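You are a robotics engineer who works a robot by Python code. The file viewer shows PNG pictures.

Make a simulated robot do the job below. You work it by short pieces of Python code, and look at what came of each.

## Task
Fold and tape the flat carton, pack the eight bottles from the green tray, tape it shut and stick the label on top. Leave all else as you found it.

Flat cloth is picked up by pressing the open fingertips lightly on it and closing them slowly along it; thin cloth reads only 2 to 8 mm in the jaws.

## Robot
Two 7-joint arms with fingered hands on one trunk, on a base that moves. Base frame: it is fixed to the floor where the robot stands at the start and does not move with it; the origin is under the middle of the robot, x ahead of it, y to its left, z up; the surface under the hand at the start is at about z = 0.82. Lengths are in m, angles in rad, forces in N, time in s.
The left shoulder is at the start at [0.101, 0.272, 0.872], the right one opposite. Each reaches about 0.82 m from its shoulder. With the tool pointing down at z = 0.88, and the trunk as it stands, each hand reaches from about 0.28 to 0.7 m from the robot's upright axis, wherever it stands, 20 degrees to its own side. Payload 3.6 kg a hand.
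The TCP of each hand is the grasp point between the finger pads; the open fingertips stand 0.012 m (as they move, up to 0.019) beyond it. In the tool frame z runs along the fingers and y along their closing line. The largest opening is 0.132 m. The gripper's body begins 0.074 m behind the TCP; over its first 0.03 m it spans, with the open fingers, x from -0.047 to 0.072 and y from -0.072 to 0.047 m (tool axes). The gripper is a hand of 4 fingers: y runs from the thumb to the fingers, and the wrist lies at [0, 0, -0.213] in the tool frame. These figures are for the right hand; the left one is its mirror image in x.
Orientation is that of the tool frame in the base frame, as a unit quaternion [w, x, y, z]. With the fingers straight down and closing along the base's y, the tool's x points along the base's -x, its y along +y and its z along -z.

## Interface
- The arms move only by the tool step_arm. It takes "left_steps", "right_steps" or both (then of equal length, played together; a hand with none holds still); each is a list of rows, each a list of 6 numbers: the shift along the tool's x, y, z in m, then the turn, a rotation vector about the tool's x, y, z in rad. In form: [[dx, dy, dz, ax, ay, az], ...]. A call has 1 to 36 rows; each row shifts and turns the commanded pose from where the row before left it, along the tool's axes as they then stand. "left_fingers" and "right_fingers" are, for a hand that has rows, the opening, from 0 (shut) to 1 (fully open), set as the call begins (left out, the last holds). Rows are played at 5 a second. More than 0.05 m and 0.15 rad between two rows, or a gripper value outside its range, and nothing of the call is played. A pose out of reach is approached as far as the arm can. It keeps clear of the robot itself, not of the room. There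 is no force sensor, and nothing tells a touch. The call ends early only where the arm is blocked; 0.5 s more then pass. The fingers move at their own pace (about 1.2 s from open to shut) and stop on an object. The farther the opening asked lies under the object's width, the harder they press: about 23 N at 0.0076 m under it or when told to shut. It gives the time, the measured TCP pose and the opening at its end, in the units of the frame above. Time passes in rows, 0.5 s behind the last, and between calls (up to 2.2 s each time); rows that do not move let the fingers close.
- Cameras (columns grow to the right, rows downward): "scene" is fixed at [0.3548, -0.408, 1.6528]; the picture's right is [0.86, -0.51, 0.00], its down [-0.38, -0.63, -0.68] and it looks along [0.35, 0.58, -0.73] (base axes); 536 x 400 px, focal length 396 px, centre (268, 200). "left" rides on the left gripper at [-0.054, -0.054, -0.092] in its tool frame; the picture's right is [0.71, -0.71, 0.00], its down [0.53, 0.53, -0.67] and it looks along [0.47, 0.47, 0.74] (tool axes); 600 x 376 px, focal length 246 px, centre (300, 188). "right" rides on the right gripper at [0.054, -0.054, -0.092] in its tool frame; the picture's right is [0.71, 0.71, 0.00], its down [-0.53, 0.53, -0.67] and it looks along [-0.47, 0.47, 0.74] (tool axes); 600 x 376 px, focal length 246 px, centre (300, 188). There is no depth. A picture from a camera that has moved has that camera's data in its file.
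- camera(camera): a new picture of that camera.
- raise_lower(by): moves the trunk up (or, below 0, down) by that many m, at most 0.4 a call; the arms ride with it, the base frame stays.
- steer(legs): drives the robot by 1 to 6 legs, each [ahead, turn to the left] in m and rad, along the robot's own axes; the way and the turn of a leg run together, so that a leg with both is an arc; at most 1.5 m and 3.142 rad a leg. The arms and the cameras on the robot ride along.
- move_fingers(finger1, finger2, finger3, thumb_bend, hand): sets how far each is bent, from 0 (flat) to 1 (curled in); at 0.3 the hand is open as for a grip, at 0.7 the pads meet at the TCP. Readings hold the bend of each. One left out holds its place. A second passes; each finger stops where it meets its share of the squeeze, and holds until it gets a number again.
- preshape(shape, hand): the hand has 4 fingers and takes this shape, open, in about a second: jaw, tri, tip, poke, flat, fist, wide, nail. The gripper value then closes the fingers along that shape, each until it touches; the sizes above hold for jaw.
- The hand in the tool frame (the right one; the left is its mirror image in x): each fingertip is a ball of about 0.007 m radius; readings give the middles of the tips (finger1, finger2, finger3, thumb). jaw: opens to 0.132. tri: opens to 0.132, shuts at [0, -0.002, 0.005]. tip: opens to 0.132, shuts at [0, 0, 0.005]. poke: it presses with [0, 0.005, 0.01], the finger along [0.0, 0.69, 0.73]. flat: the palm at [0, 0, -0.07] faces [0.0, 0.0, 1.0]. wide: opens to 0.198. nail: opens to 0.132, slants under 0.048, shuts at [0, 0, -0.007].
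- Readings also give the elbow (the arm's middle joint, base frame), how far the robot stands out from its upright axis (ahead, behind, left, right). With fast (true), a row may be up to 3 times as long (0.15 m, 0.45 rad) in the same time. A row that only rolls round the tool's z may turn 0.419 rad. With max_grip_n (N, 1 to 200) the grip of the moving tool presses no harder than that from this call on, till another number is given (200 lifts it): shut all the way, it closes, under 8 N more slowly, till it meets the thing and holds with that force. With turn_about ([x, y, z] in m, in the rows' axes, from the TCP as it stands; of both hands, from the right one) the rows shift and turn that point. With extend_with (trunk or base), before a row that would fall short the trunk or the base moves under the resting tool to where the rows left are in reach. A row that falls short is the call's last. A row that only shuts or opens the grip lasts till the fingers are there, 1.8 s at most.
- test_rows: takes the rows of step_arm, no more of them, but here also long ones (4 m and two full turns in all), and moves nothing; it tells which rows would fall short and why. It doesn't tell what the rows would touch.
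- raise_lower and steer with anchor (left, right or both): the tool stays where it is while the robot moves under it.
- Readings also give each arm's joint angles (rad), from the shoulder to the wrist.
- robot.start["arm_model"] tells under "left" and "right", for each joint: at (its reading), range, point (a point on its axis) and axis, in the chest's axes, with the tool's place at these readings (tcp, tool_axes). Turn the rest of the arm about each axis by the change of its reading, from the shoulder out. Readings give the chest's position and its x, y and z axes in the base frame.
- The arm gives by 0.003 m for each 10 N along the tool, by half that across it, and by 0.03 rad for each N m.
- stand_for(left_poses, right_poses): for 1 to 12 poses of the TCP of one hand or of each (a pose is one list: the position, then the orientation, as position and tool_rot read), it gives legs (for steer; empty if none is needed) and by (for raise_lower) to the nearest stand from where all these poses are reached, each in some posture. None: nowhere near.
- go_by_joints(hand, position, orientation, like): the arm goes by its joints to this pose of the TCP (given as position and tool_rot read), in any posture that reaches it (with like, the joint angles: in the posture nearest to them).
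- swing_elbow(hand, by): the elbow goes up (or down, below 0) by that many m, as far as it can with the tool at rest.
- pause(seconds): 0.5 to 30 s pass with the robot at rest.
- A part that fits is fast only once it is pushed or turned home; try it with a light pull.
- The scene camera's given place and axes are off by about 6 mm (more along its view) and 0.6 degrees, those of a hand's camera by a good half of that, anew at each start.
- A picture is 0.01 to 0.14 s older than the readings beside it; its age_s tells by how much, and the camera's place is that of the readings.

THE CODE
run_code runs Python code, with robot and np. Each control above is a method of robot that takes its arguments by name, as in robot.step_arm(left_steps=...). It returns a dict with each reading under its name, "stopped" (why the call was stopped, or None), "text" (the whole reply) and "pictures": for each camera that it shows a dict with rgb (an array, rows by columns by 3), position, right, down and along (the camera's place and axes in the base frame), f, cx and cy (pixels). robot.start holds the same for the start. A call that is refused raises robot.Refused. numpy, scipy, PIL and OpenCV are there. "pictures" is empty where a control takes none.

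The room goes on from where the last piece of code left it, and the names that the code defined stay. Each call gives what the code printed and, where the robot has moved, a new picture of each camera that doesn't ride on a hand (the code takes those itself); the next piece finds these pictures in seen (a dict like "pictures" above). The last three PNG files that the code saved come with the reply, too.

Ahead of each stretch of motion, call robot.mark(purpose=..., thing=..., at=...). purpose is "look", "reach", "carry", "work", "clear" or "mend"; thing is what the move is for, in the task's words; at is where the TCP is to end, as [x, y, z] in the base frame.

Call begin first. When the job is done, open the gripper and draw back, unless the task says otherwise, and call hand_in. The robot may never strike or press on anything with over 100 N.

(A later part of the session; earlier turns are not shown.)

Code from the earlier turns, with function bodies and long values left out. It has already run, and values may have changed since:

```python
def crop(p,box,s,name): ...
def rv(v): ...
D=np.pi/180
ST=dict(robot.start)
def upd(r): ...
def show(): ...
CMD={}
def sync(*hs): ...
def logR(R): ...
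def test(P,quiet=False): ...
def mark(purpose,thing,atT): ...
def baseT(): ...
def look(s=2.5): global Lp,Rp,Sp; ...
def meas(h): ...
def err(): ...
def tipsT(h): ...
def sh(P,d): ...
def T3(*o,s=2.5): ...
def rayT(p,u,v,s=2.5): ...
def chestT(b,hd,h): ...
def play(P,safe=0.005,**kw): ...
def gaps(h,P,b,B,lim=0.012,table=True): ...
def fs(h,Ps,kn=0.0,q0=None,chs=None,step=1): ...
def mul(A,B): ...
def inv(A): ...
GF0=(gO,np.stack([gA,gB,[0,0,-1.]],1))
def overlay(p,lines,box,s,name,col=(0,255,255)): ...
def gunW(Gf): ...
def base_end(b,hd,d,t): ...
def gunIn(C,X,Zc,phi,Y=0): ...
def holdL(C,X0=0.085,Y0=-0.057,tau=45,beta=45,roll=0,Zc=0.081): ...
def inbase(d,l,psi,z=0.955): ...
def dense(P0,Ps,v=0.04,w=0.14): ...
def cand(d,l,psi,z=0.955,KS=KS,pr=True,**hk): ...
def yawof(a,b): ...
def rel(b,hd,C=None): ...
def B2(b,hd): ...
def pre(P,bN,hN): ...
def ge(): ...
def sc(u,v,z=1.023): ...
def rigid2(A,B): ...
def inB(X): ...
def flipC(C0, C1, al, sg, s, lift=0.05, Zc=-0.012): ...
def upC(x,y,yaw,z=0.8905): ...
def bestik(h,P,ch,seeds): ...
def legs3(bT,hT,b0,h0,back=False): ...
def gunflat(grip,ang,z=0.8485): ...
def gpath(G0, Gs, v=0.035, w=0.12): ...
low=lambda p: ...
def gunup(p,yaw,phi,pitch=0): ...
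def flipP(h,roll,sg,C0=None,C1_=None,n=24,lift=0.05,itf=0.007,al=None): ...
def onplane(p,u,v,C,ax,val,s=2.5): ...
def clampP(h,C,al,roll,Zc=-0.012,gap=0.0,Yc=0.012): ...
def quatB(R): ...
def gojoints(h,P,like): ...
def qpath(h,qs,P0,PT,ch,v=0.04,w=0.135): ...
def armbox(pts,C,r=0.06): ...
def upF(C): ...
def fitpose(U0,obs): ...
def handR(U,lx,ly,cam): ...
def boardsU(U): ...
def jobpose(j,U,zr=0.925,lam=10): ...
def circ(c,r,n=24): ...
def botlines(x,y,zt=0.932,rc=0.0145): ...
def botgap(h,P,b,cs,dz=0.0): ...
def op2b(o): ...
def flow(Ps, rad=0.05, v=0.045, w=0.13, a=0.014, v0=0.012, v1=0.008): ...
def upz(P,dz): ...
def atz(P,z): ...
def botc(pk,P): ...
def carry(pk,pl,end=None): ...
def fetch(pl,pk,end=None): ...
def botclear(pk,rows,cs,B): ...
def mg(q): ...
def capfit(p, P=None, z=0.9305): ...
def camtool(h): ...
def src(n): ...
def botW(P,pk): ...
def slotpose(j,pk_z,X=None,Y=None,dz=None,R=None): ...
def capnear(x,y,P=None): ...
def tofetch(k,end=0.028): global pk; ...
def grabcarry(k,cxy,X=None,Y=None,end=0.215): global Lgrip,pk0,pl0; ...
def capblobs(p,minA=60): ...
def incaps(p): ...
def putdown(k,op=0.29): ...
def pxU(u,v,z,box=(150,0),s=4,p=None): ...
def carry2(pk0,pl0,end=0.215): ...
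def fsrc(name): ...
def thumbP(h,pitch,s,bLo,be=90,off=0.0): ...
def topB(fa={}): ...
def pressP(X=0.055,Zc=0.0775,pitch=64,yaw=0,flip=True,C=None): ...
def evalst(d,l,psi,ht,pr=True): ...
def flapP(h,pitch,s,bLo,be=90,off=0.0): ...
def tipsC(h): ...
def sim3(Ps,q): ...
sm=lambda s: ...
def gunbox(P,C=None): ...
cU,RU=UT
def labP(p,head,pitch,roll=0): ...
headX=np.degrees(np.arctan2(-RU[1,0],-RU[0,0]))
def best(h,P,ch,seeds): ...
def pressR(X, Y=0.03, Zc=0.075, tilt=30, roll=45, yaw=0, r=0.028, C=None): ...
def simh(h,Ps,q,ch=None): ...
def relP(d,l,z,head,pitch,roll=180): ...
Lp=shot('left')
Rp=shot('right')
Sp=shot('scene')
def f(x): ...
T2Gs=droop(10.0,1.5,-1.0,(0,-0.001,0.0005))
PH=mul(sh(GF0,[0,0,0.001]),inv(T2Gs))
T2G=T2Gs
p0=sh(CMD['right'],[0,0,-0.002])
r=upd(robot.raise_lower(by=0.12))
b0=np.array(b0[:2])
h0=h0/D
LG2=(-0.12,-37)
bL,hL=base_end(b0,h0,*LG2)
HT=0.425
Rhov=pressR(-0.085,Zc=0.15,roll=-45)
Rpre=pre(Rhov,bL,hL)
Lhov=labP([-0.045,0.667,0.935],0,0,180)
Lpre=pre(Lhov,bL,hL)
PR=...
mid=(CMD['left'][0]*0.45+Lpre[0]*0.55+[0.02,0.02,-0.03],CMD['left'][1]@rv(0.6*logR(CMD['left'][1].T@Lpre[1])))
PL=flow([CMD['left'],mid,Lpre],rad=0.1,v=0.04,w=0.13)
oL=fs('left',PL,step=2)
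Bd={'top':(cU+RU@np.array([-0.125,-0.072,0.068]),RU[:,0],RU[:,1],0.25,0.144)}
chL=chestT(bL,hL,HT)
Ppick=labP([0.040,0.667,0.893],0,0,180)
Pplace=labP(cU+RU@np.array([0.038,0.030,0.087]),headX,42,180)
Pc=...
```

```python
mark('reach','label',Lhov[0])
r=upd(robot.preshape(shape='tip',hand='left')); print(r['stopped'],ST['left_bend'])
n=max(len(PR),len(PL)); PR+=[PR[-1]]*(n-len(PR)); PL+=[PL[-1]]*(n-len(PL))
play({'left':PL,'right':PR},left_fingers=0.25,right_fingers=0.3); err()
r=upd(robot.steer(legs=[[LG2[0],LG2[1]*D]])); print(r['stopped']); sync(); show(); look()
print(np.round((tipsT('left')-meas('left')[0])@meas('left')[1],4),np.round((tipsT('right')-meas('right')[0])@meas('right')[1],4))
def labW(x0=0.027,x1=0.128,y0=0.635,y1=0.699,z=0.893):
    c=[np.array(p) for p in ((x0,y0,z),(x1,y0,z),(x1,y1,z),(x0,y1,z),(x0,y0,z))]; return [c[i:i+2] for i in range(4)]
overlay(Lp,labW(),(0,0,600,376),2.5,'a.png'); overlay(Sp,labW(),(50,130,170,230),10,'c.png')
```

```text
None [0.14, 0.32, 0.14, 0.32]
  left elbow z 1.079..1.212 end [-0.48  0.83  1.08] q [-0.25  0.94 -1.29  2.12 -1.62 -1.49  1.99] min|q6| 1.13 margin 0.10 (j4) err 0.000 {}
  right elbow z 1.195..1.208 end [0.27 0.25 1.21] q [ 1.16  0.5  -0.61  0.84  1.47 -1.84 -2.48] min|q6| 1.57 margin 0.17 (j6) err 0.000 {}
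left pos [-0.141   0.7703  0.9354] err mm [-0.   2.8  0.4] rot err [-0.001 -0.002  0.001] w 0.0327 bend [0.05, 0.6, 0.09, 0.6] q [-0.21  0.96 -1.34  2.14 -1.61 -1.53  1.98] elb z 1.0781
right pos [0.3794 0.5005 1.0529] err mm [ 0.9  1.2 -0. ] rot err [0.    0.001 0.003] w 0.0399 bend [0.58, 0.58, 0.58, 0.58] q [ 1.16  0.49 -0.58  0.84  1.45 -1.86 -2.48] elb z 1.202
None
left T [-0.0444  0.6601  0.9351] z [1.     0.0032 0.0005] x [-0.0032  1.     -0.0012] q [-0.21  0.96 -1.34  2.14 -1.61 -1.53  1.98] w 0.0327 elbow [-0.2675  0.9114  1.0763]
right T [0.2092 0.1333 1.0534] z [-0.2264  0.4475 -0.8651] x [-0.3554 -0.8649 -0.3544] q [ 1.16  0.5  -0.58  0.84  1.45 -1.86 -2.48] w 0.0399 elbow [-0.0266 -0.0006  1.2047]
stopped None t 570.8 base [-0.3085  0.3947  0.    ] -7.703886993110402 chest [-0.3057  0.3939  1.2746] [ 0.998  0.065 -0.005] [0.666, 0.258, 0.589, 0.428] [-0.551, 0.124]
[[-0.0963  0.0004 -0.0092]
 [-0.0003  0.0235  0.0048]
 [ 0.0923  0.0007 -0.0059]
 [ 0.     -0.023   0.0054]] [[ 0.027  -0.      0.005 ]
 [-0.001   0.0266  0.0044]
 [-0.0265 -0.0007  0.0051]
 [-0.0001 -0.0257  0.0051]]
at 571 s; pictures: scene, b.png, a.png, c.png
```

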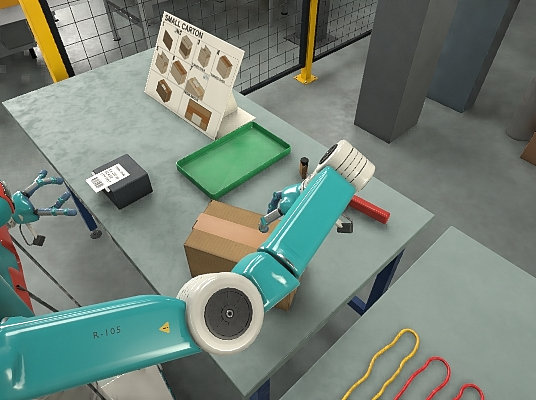

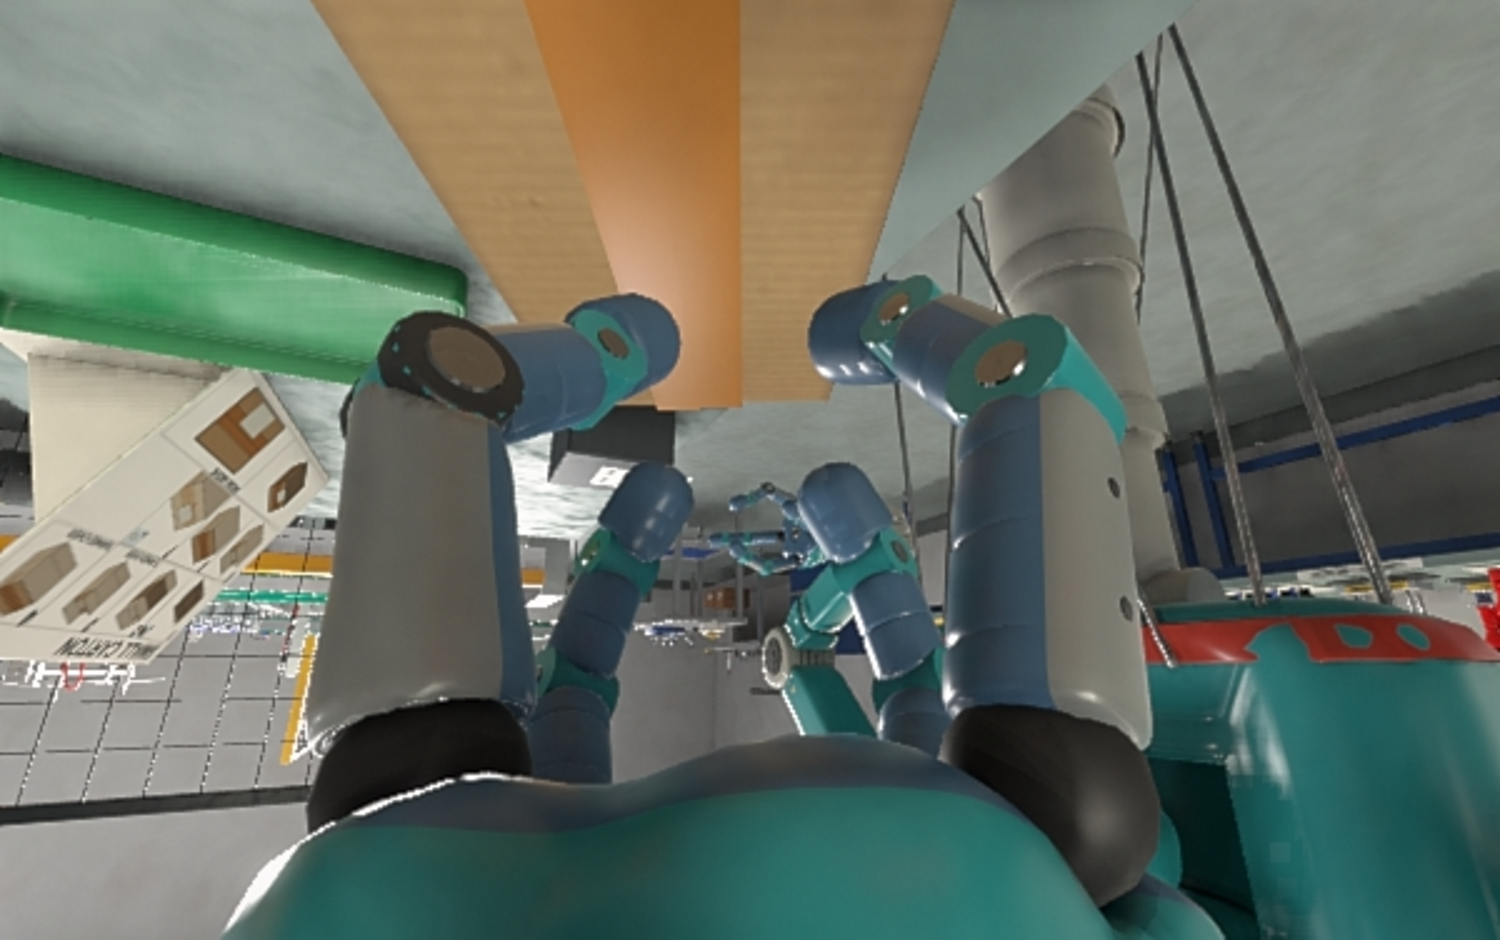

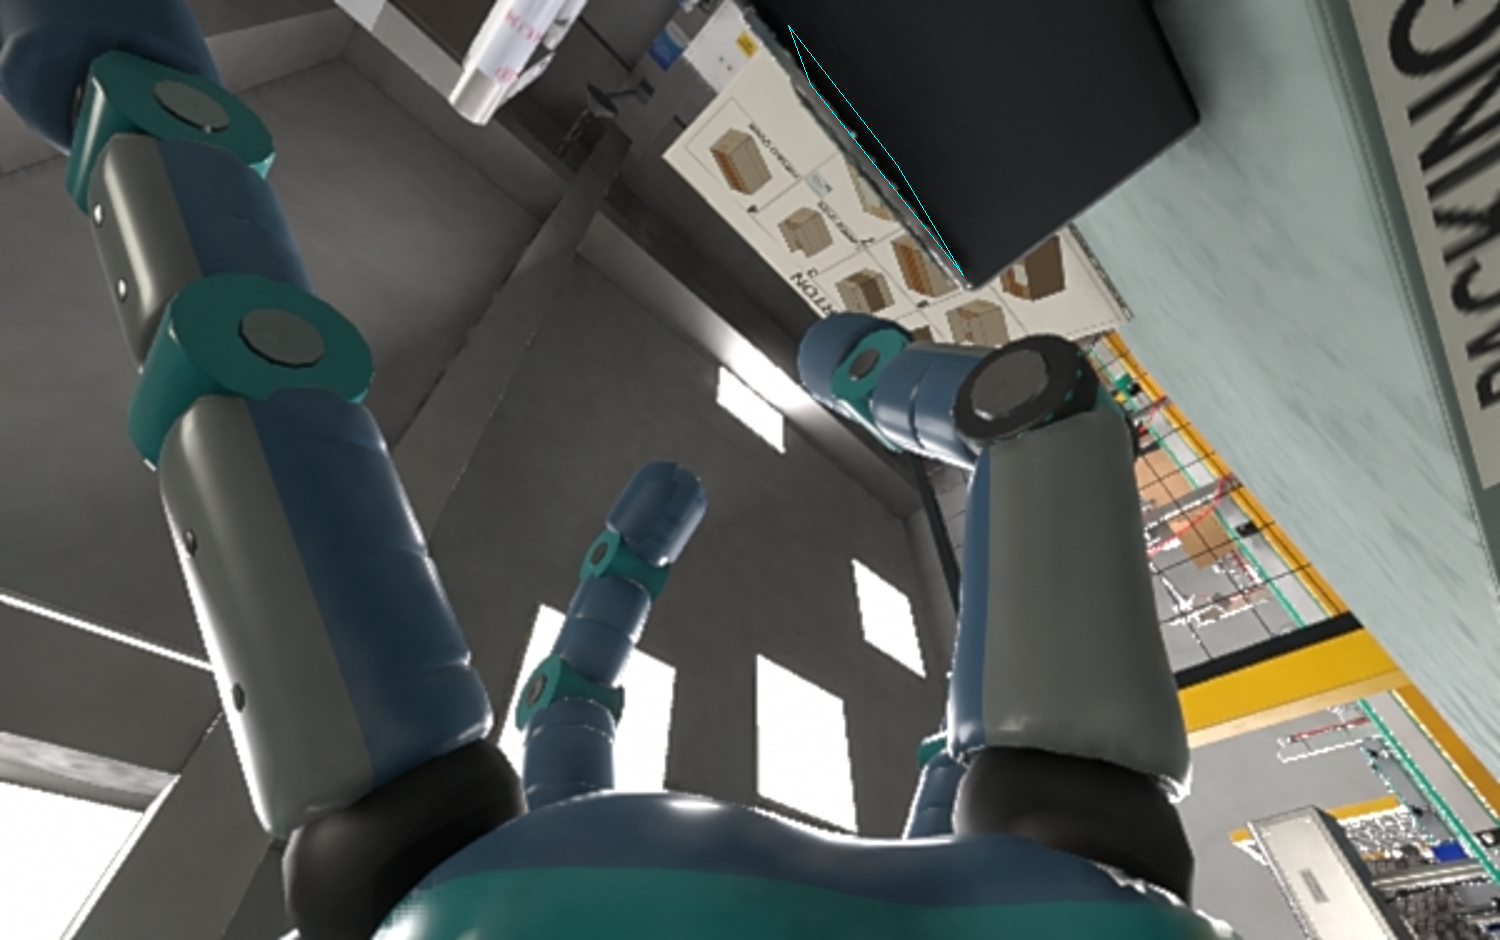

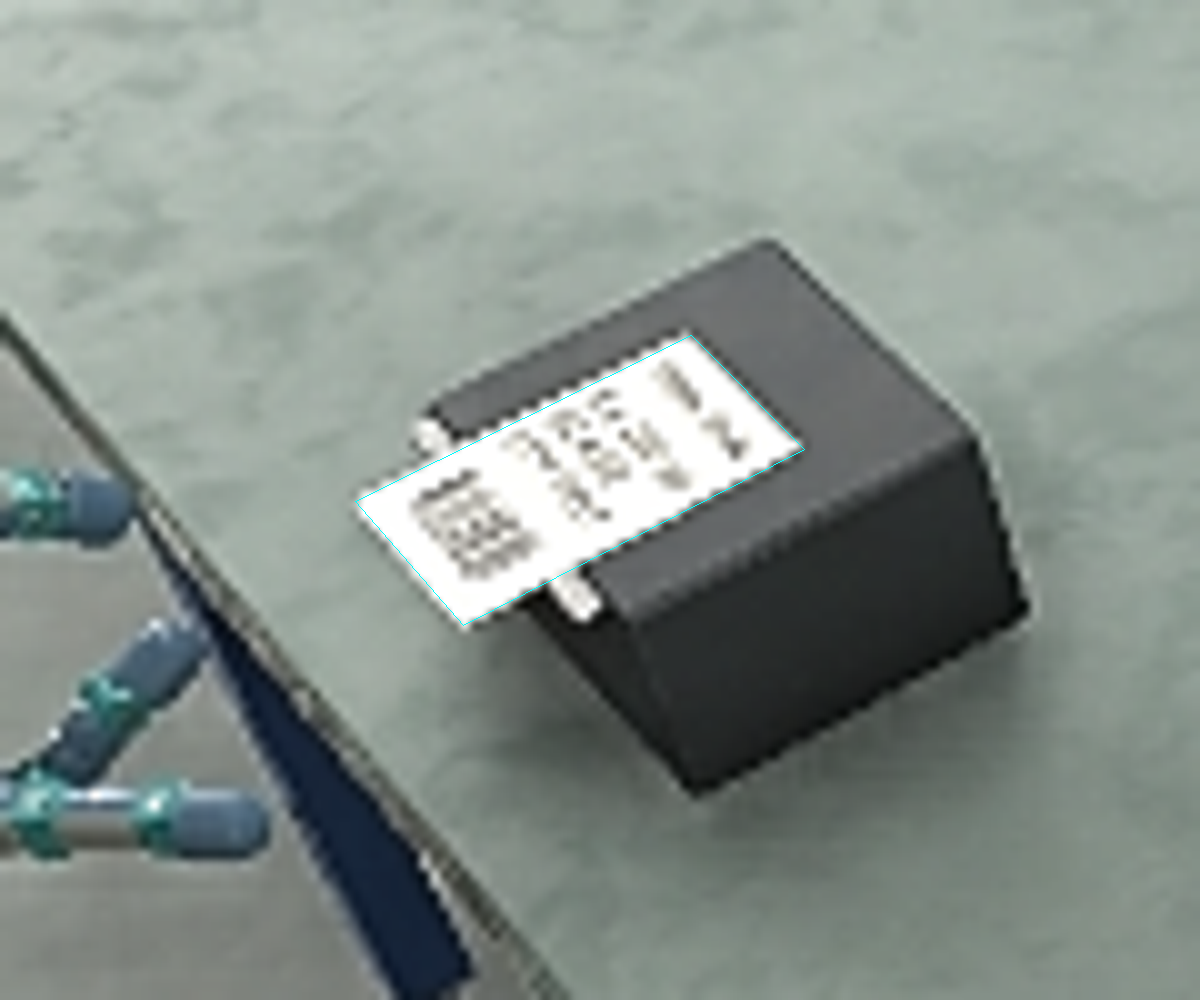

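```python
def bright(p,g=0.5):
    q=dict(p); q['rgb']=(255*(p['rgb']/255.)**g).astype(np.uint8); return q
crop(bright(Lp),(280,0,410,130),9,'a.png')
overlay(bright(Lp),labW(z=0.895),(280,0,410,130),9,'b.png')
for uv in ((968,288),(1198,120),(745,8)):
    o,d=rayT(Lp,*uv,2.5); print(uv,np.round(o+d*(0.06-o[0])/d[0],4))
```

```text
(968, 288) [0.06   0.7229 0.8962]
(1198, 120) [0.06   0.7246 0.8233]
(745, 8) [0.06   0.6168 0.8959]
at 571 s; pictures: a.png, b.png
```

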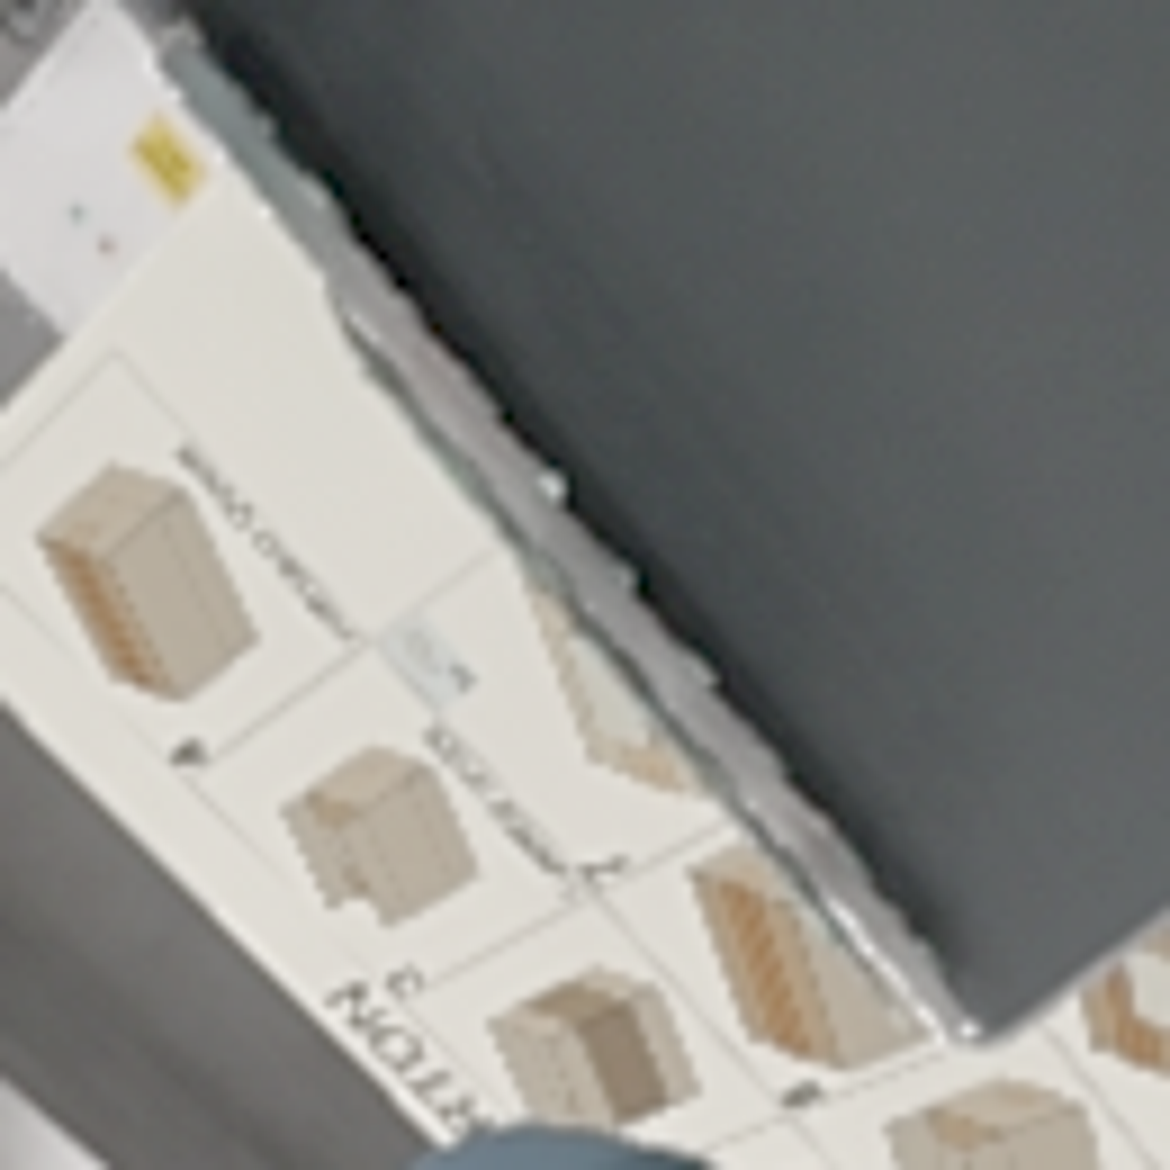

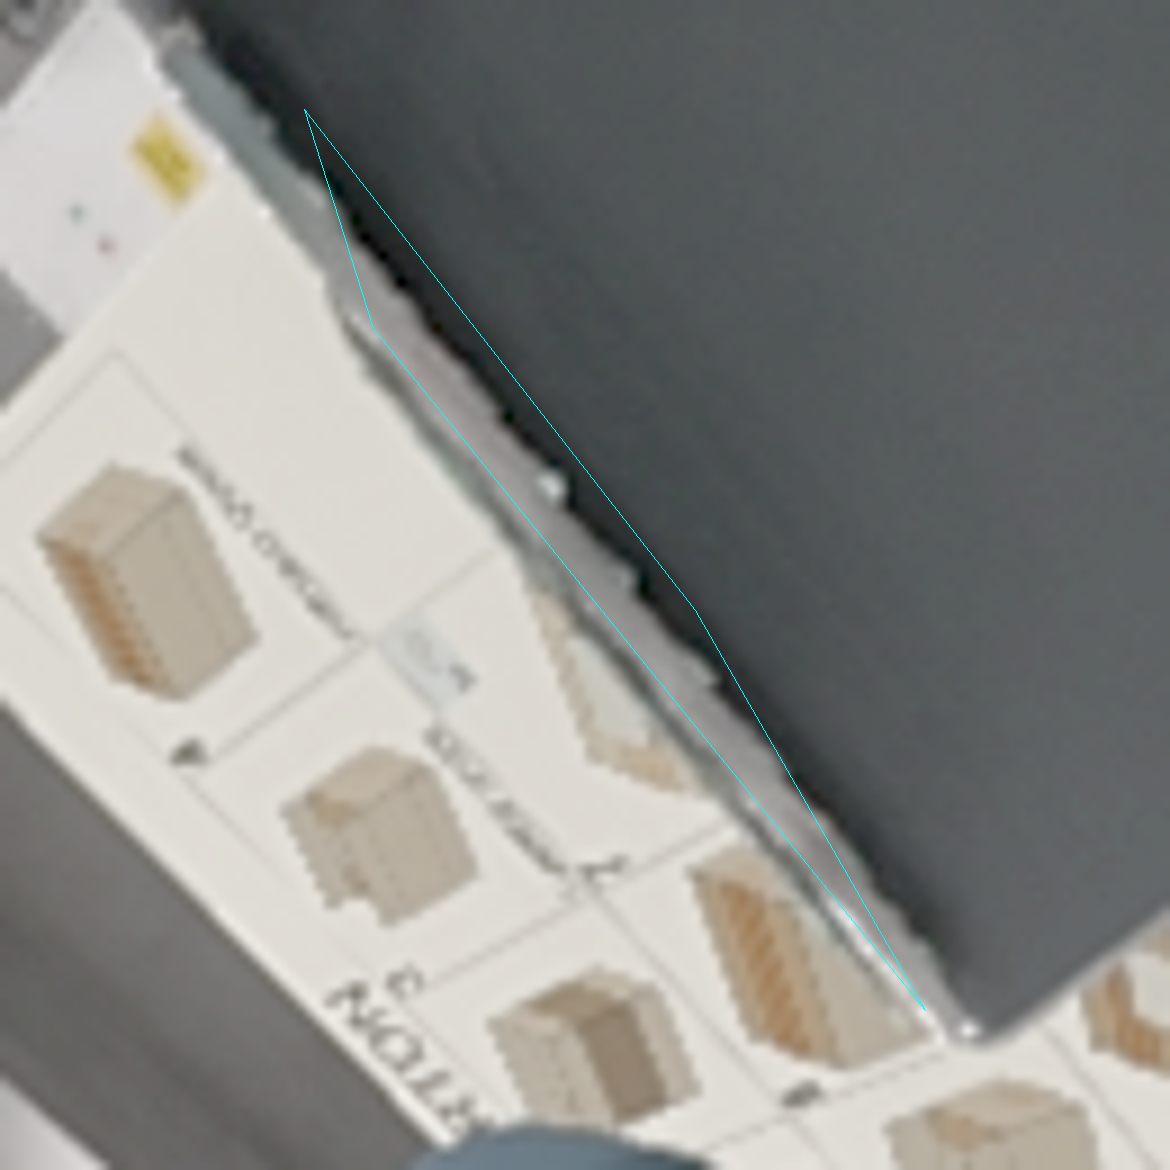

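```python
A_=T3((Lp,318.3,35.6),(Sp,96.3,192.6),s=1); B_=T3((Lp,381.7,113.3),(Sp,85.7,180.1),s=1); print(A_,B_)
mid=(A_[0]+B_[0])/2
if abs(mid[0]-0.027)<0.005 and abs(mid[1]-0.665)<0.006 and abs(mid[2]-0.895)<0.004:
    Ppick=labP([mid[0]+0.012,mid[1],mid[2]-0.0005],0,0,180)
    PL=flow([CMD['left'],sh(Ppick,[-0.045,0,0]),Ppick],rad=0.02,v=0.02,a=0.005,v0=0.008,v1=0.005)
    print([np.round(p[0],3).tolist() for p in PL])
    mark('reach','label',Ppick[0])
    play({'left':PL}); err(); look()
    W=labW(mid[0],mid[0]+0.101,mid[1]-0.032,mid[1]+0.032,mid[2])
    overlay(bright(Lp,0.7),W,(0,0,600,376),2.5,'a.png'); overlay(Sp,W,(50,130,170,230),10,'c.png'); crop(Rp,(220,160,340,240),11,'b.png')
```

```text
(array([0.0262, 0.6328, 0.8955]), [[0.1, -1.2], [-0.1, -0.2]]) (array([0.0266, 0.6979, 0.8952]), [[0.2, -1.6], [-0.3, -0.2]])
[[-0.038, 0.661, 0.928], [-0.029, 0.663, 0.917], [-0.017, 0.664, 0.903], [-0.0, 0.665, 0.896], [0.015, 0.665, 0.895], [0.026, 0.665, 0.895], [0.033, 0.665, 0.895]]
  left elbow z 1.059..1.073 end [-0.23  0.9   1.06] q [-0.08  0.9  -1.24  1.94 -1.46 -1.4   2.09] min|q6| 1.40 margin 0.41 (j4) err 0.000 {}
left pos [0.0331 0.6654 0.8947] err mm [-0.3  0.1 -0.1] rot err [-0.002  0.     0.002] w 0.0327 bend [0.05, 0.6, 0.09, 0.6] q [-0.08  0.9  -1.24  1.95 -1.46 -1.4   2.08] elb z 1.059
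right pos [0.2091 0.1327 1.0529] err mm [-0.1 -0.6 -0.4] rot err [-0.001 -0.001 -0.002] w 0.0399 bend [0.58, 0.58, 0.58, 0.58] q [ 1.16  0.5  -0.58  0.84  1.45 -1.86 -2.48] elb z 1.2047
at 573 s; pictures: scene, a.png, c.png, b.png
```

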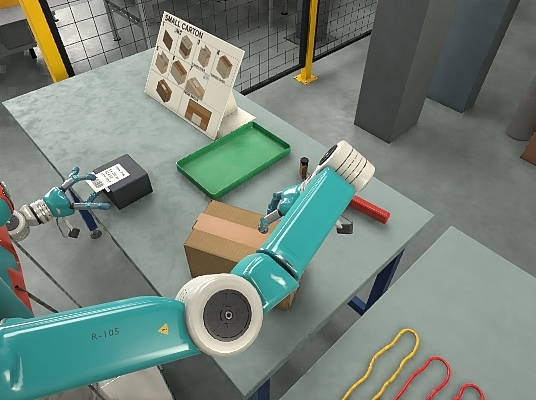

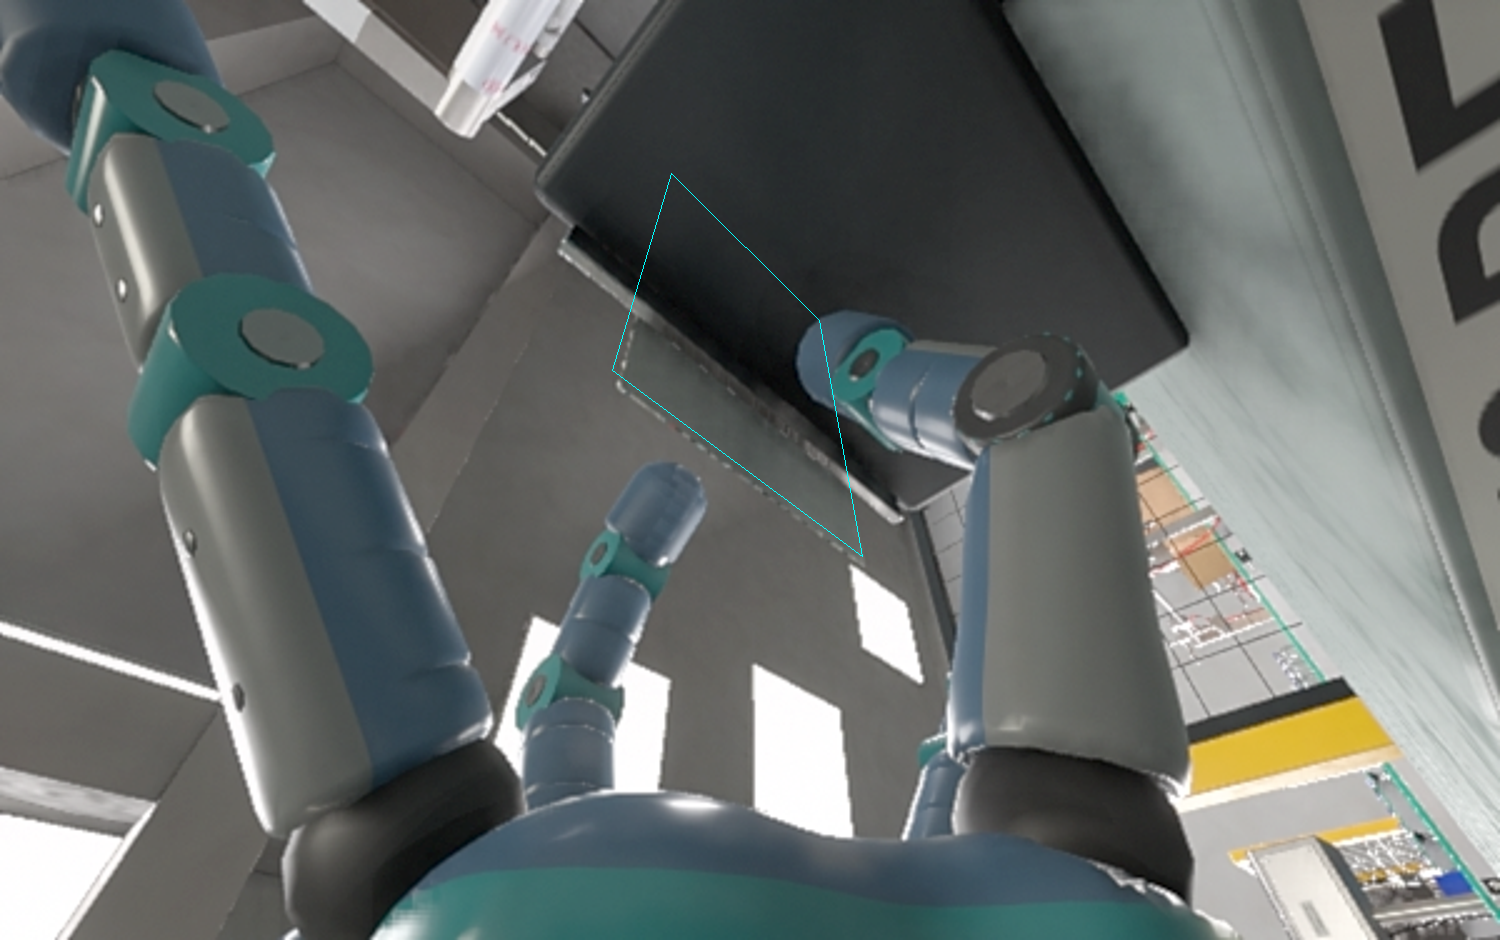

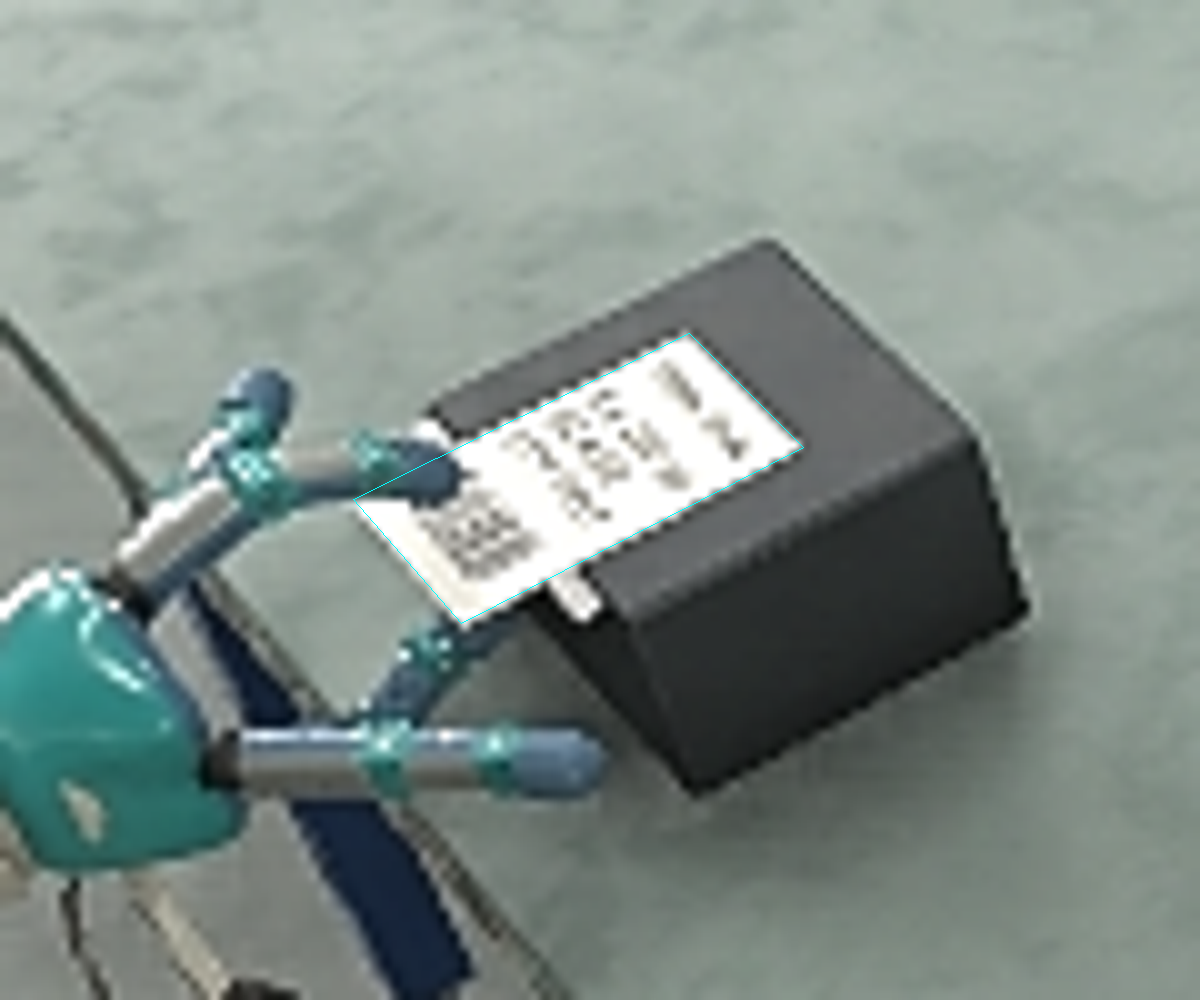

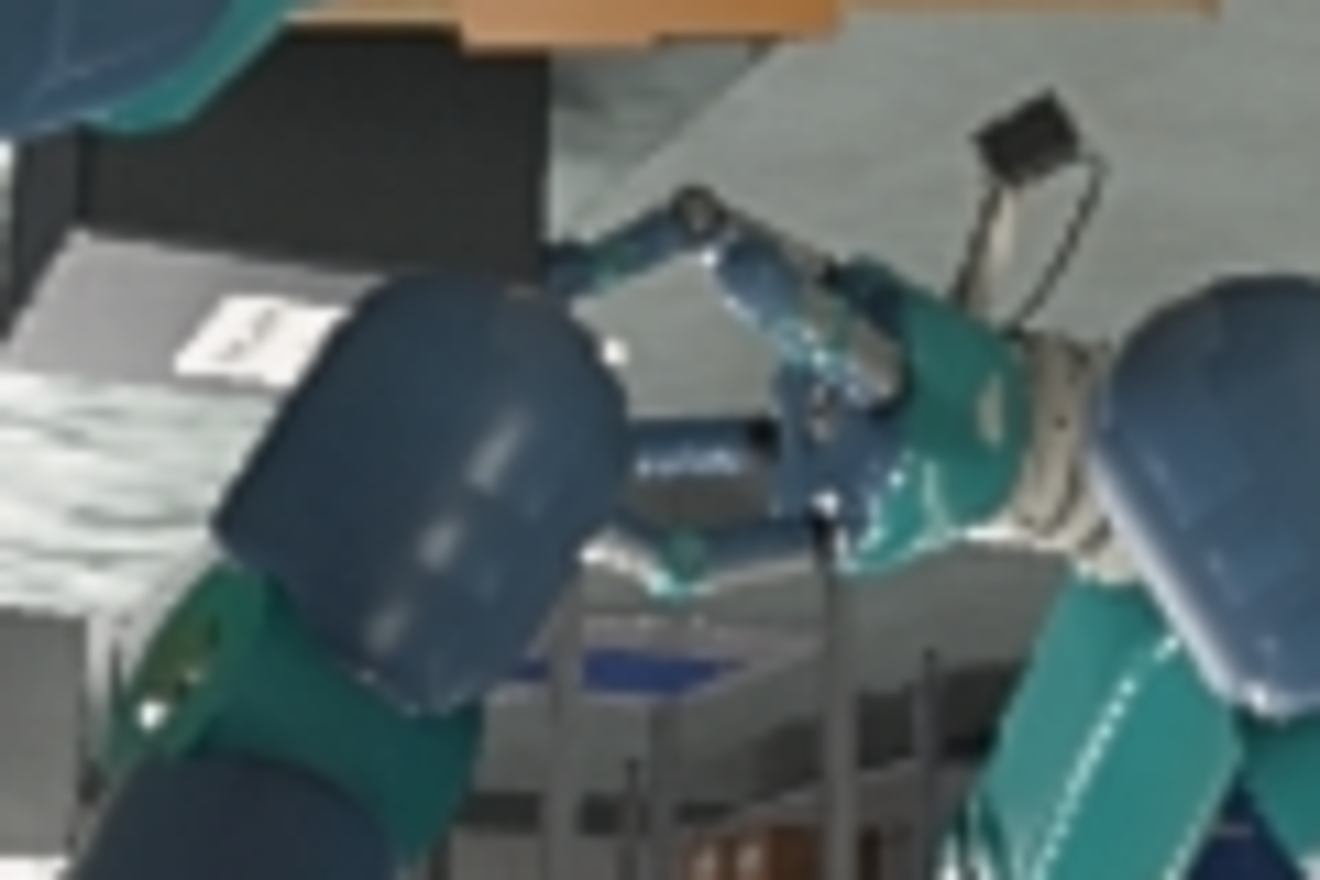

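```python
print(fsrc('_play'))
Pg=sh(Ppick,[0.0005,0,0.001])
mark('reach','label',Pg[0])
play({'left':[Pg]*4},left_fingers=0.0,max_grip_n=10); err()
print(np.round((tipsT('left')-meas('left')[0])@meas('left')[1],4))
look(); overlay(bright(Lp,0.7),W,(0,0,600,376),2.5,'a.png'); overlay(Sp,W,(50,130,170,230),10,'c.png')
```

```text
None
  left elbow z 1.059..1.060 end [-0.23  0.9   1.06] q [-0.09  0.9  -1.23  1.94 -1.46 -1.39  2.08] min|q6| 1.39 margin 0.57 (j4) err 0.000 {}
left pos [0.0344 0.6646 0.8951] err mm [ 0.5 -0.8 -0.8] rot err [0.    0.    0.003] w 0.0001 bend [0.05, 0.69, 0.09, 0.7] q [-0.08  0.9  -1.24  1.95 -1.45 -1.4   2.08] elb z 1.059
right pos [0.2103 0.1324 1.0522] err mm [ 1.  -0.9 -1.2] rot err [-0.    -0.001  0.   ] w 0.0399 bend [0.58, 0.58, 0.58, 0.58] q [ 1.16  0.5  -0.58  0.84  1.45 -1.86 -2.48] elb z 1.2047
[[-0.0963  0.0004 -0.0092]
 [-0.0004  0.0066  0.0055]
 [ 0.0923  0.0007 -0.0059]
 [ 0.0002 -0.0061  0.0063]]
at 574 s; pictures: scene, b.png, a.png, c.png
```

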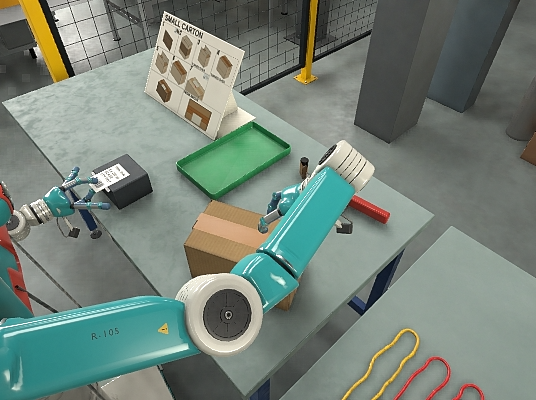

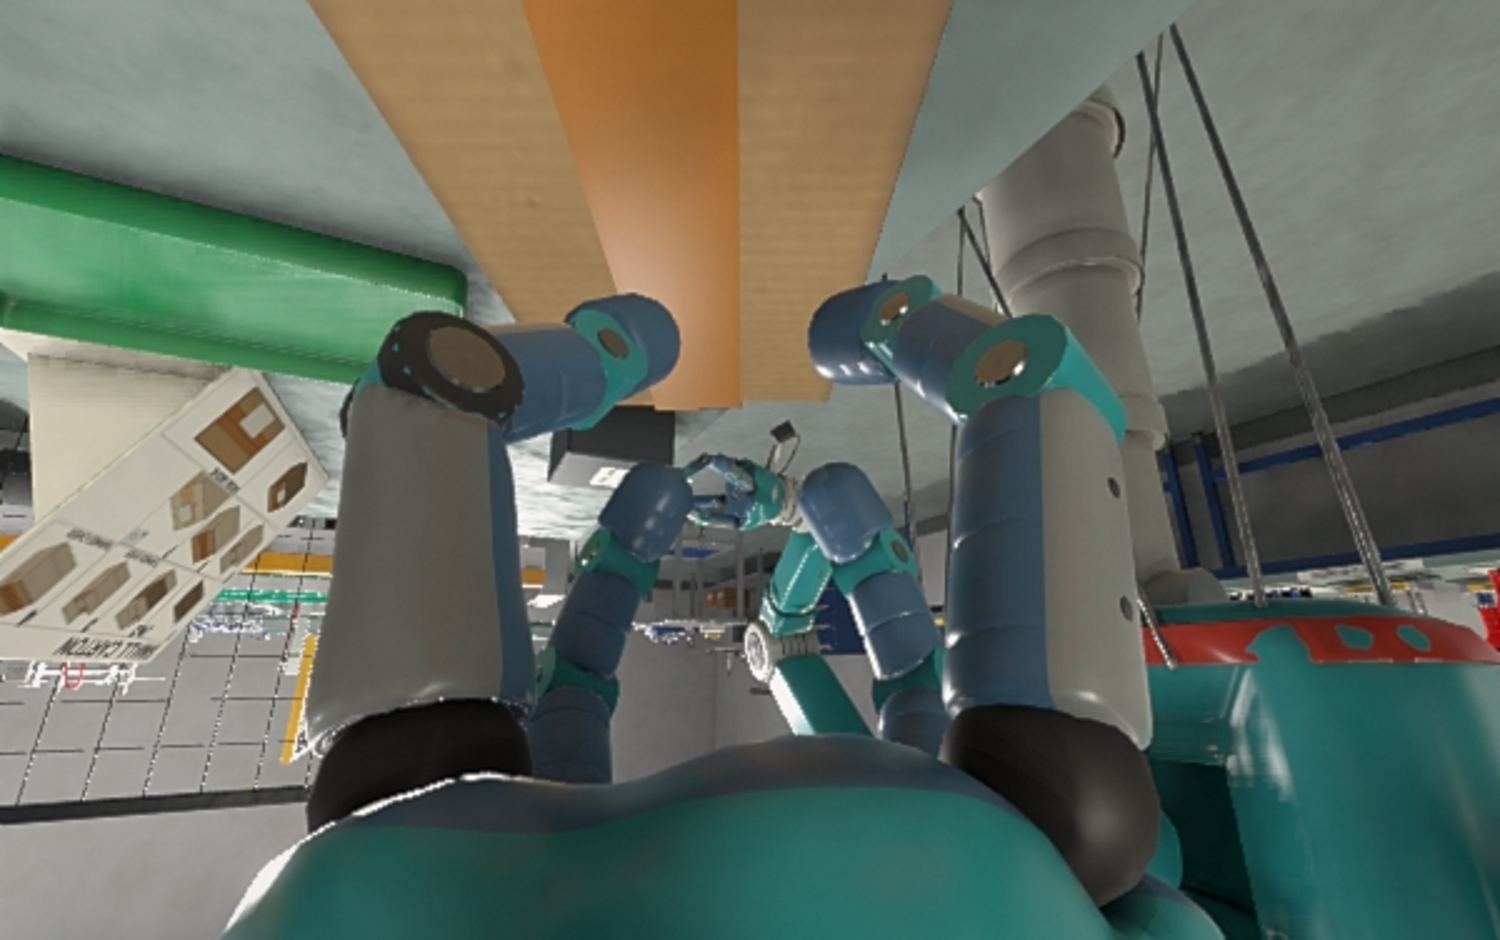

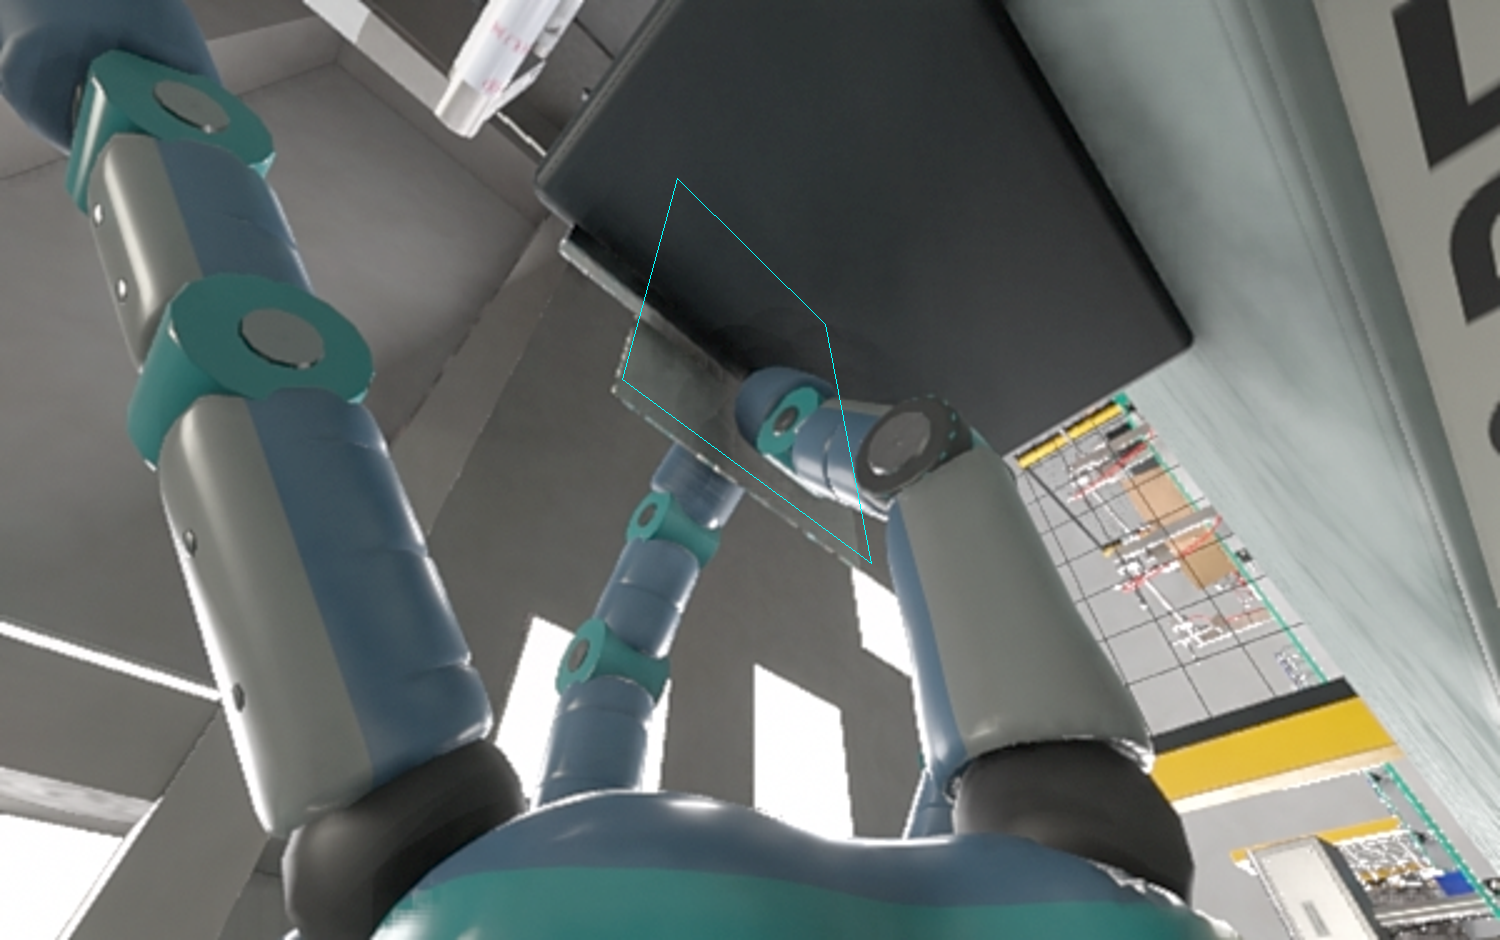

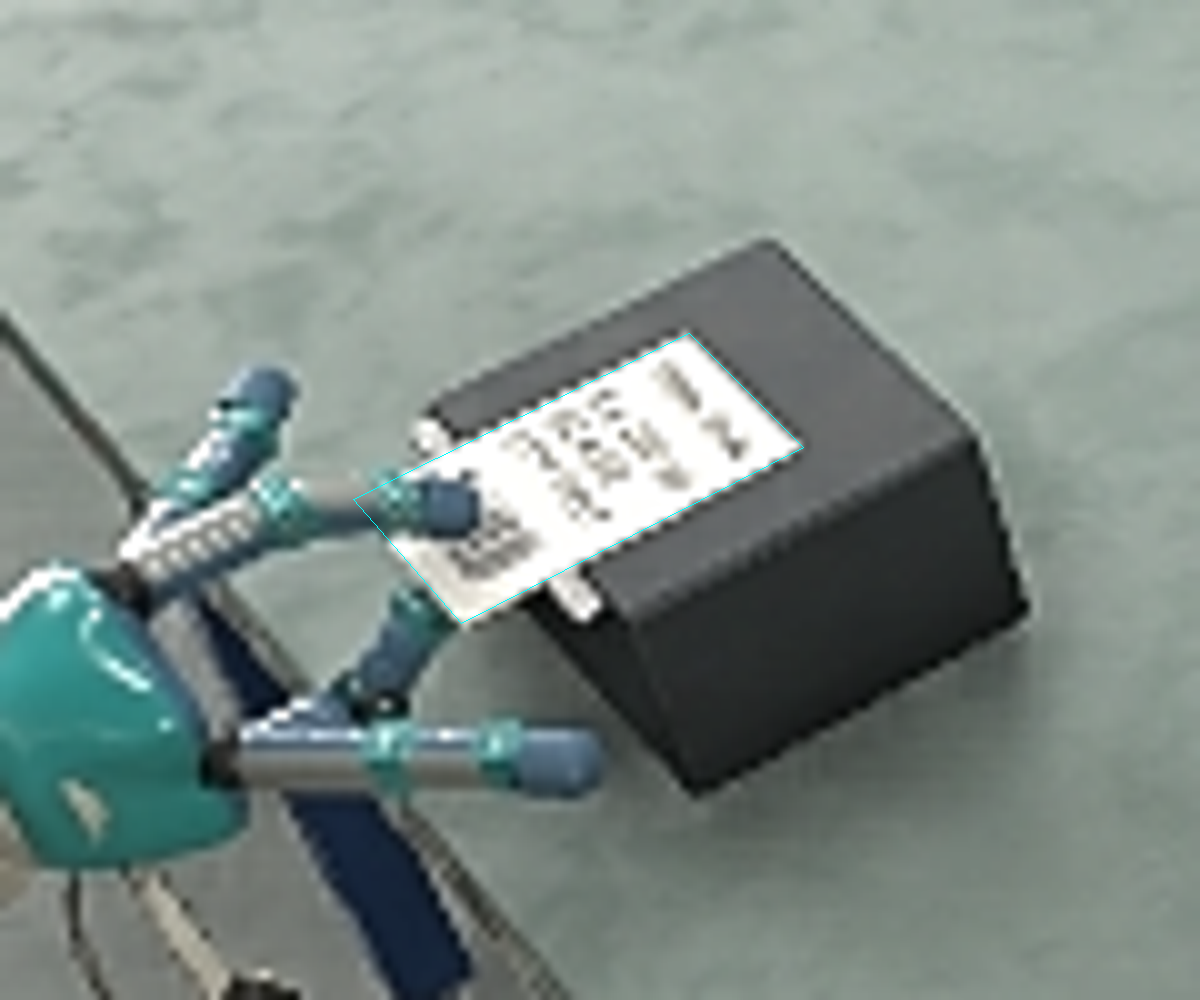

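```python
PL=[sh(Pg,d) for d in ([-0.003,0,0.0003],[-0.009,0,0.001],[-0.016,0,0.003],[-0.022,0,0.008],[-0.026,0,0.016],[-0.027,0,0.026],[-0.026,-0.001,0.035])]
mark('carry','label',PL[-1][0])
play({'left':PL}); err()
print(np.round((tipsT('left')-meas('left')[0])@meas('left')[1],4))
LABT=(np.array([0,0,0.0055-0.0135]),np.eye(3))   # middle of the label's gripped edge in the tool frame; label runs along z, across x
def labelW(P=None,L=None):
    P=mul(P or meas('left'),L or LABT); c=[P[0]+P[1]@np.array(v) for v in ((-0.0322,0,0),(-0.0322,0,0.101),(0.0322,0,0.101),(0.0322,0,0),(-0.0322,0,0))]; return [c[i:i+2] for i in range(4)]
look(); overlay(bright(Lp,0.7),labelW(),(0,0,600,376),2.5,'a.png'); overlay(Sp,labelW(),(50,120,170,220),10,'c.png'); overlay(Rp,labelW(),(220,160,340,240),11,'b.png')
```

```text
left elbow z 1.060..1.074 end [-0.25  0.91  1.07] q [-0.15  0.95 -1.23  2.11 -1.49 -1.42  1.99] min|q6| 1.40 margin 0.41 (j4) err 0.000 {}
left pos [0.0084 0.6644 0.9305] err mm [ 0.5  0.  -0.3] rot err [-0.    -0.     0.003] w 0.0001 bend [0.28, 0.71, 0.27, 0.7] q [-0.12  0.96 -1.26  2.11 -1.48 -1.45  2.  ] elb z 1.0759
right pos [0.2103 0.1324 1.0523] err mm [ 1.  -0.9 -1.1] rot err [-0.    -0.001  0.   ] w 0.0399 bend [0.58, 0.58, 0.58, 0.58] q [ 1.16  0.5  -0.58  0.84  1.45 -1.86 -2.48] elb z 1.2047
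[[-0.0752 -0.0004  0.0039]
 [ 0.0006  0.0037  0.0053]
 [ 0.0757 -0.0002  0.0042]
 [ 0.     -0.005   0.0049]]
at 576 s; pictures: scene, a.png, c.png, b.png
```

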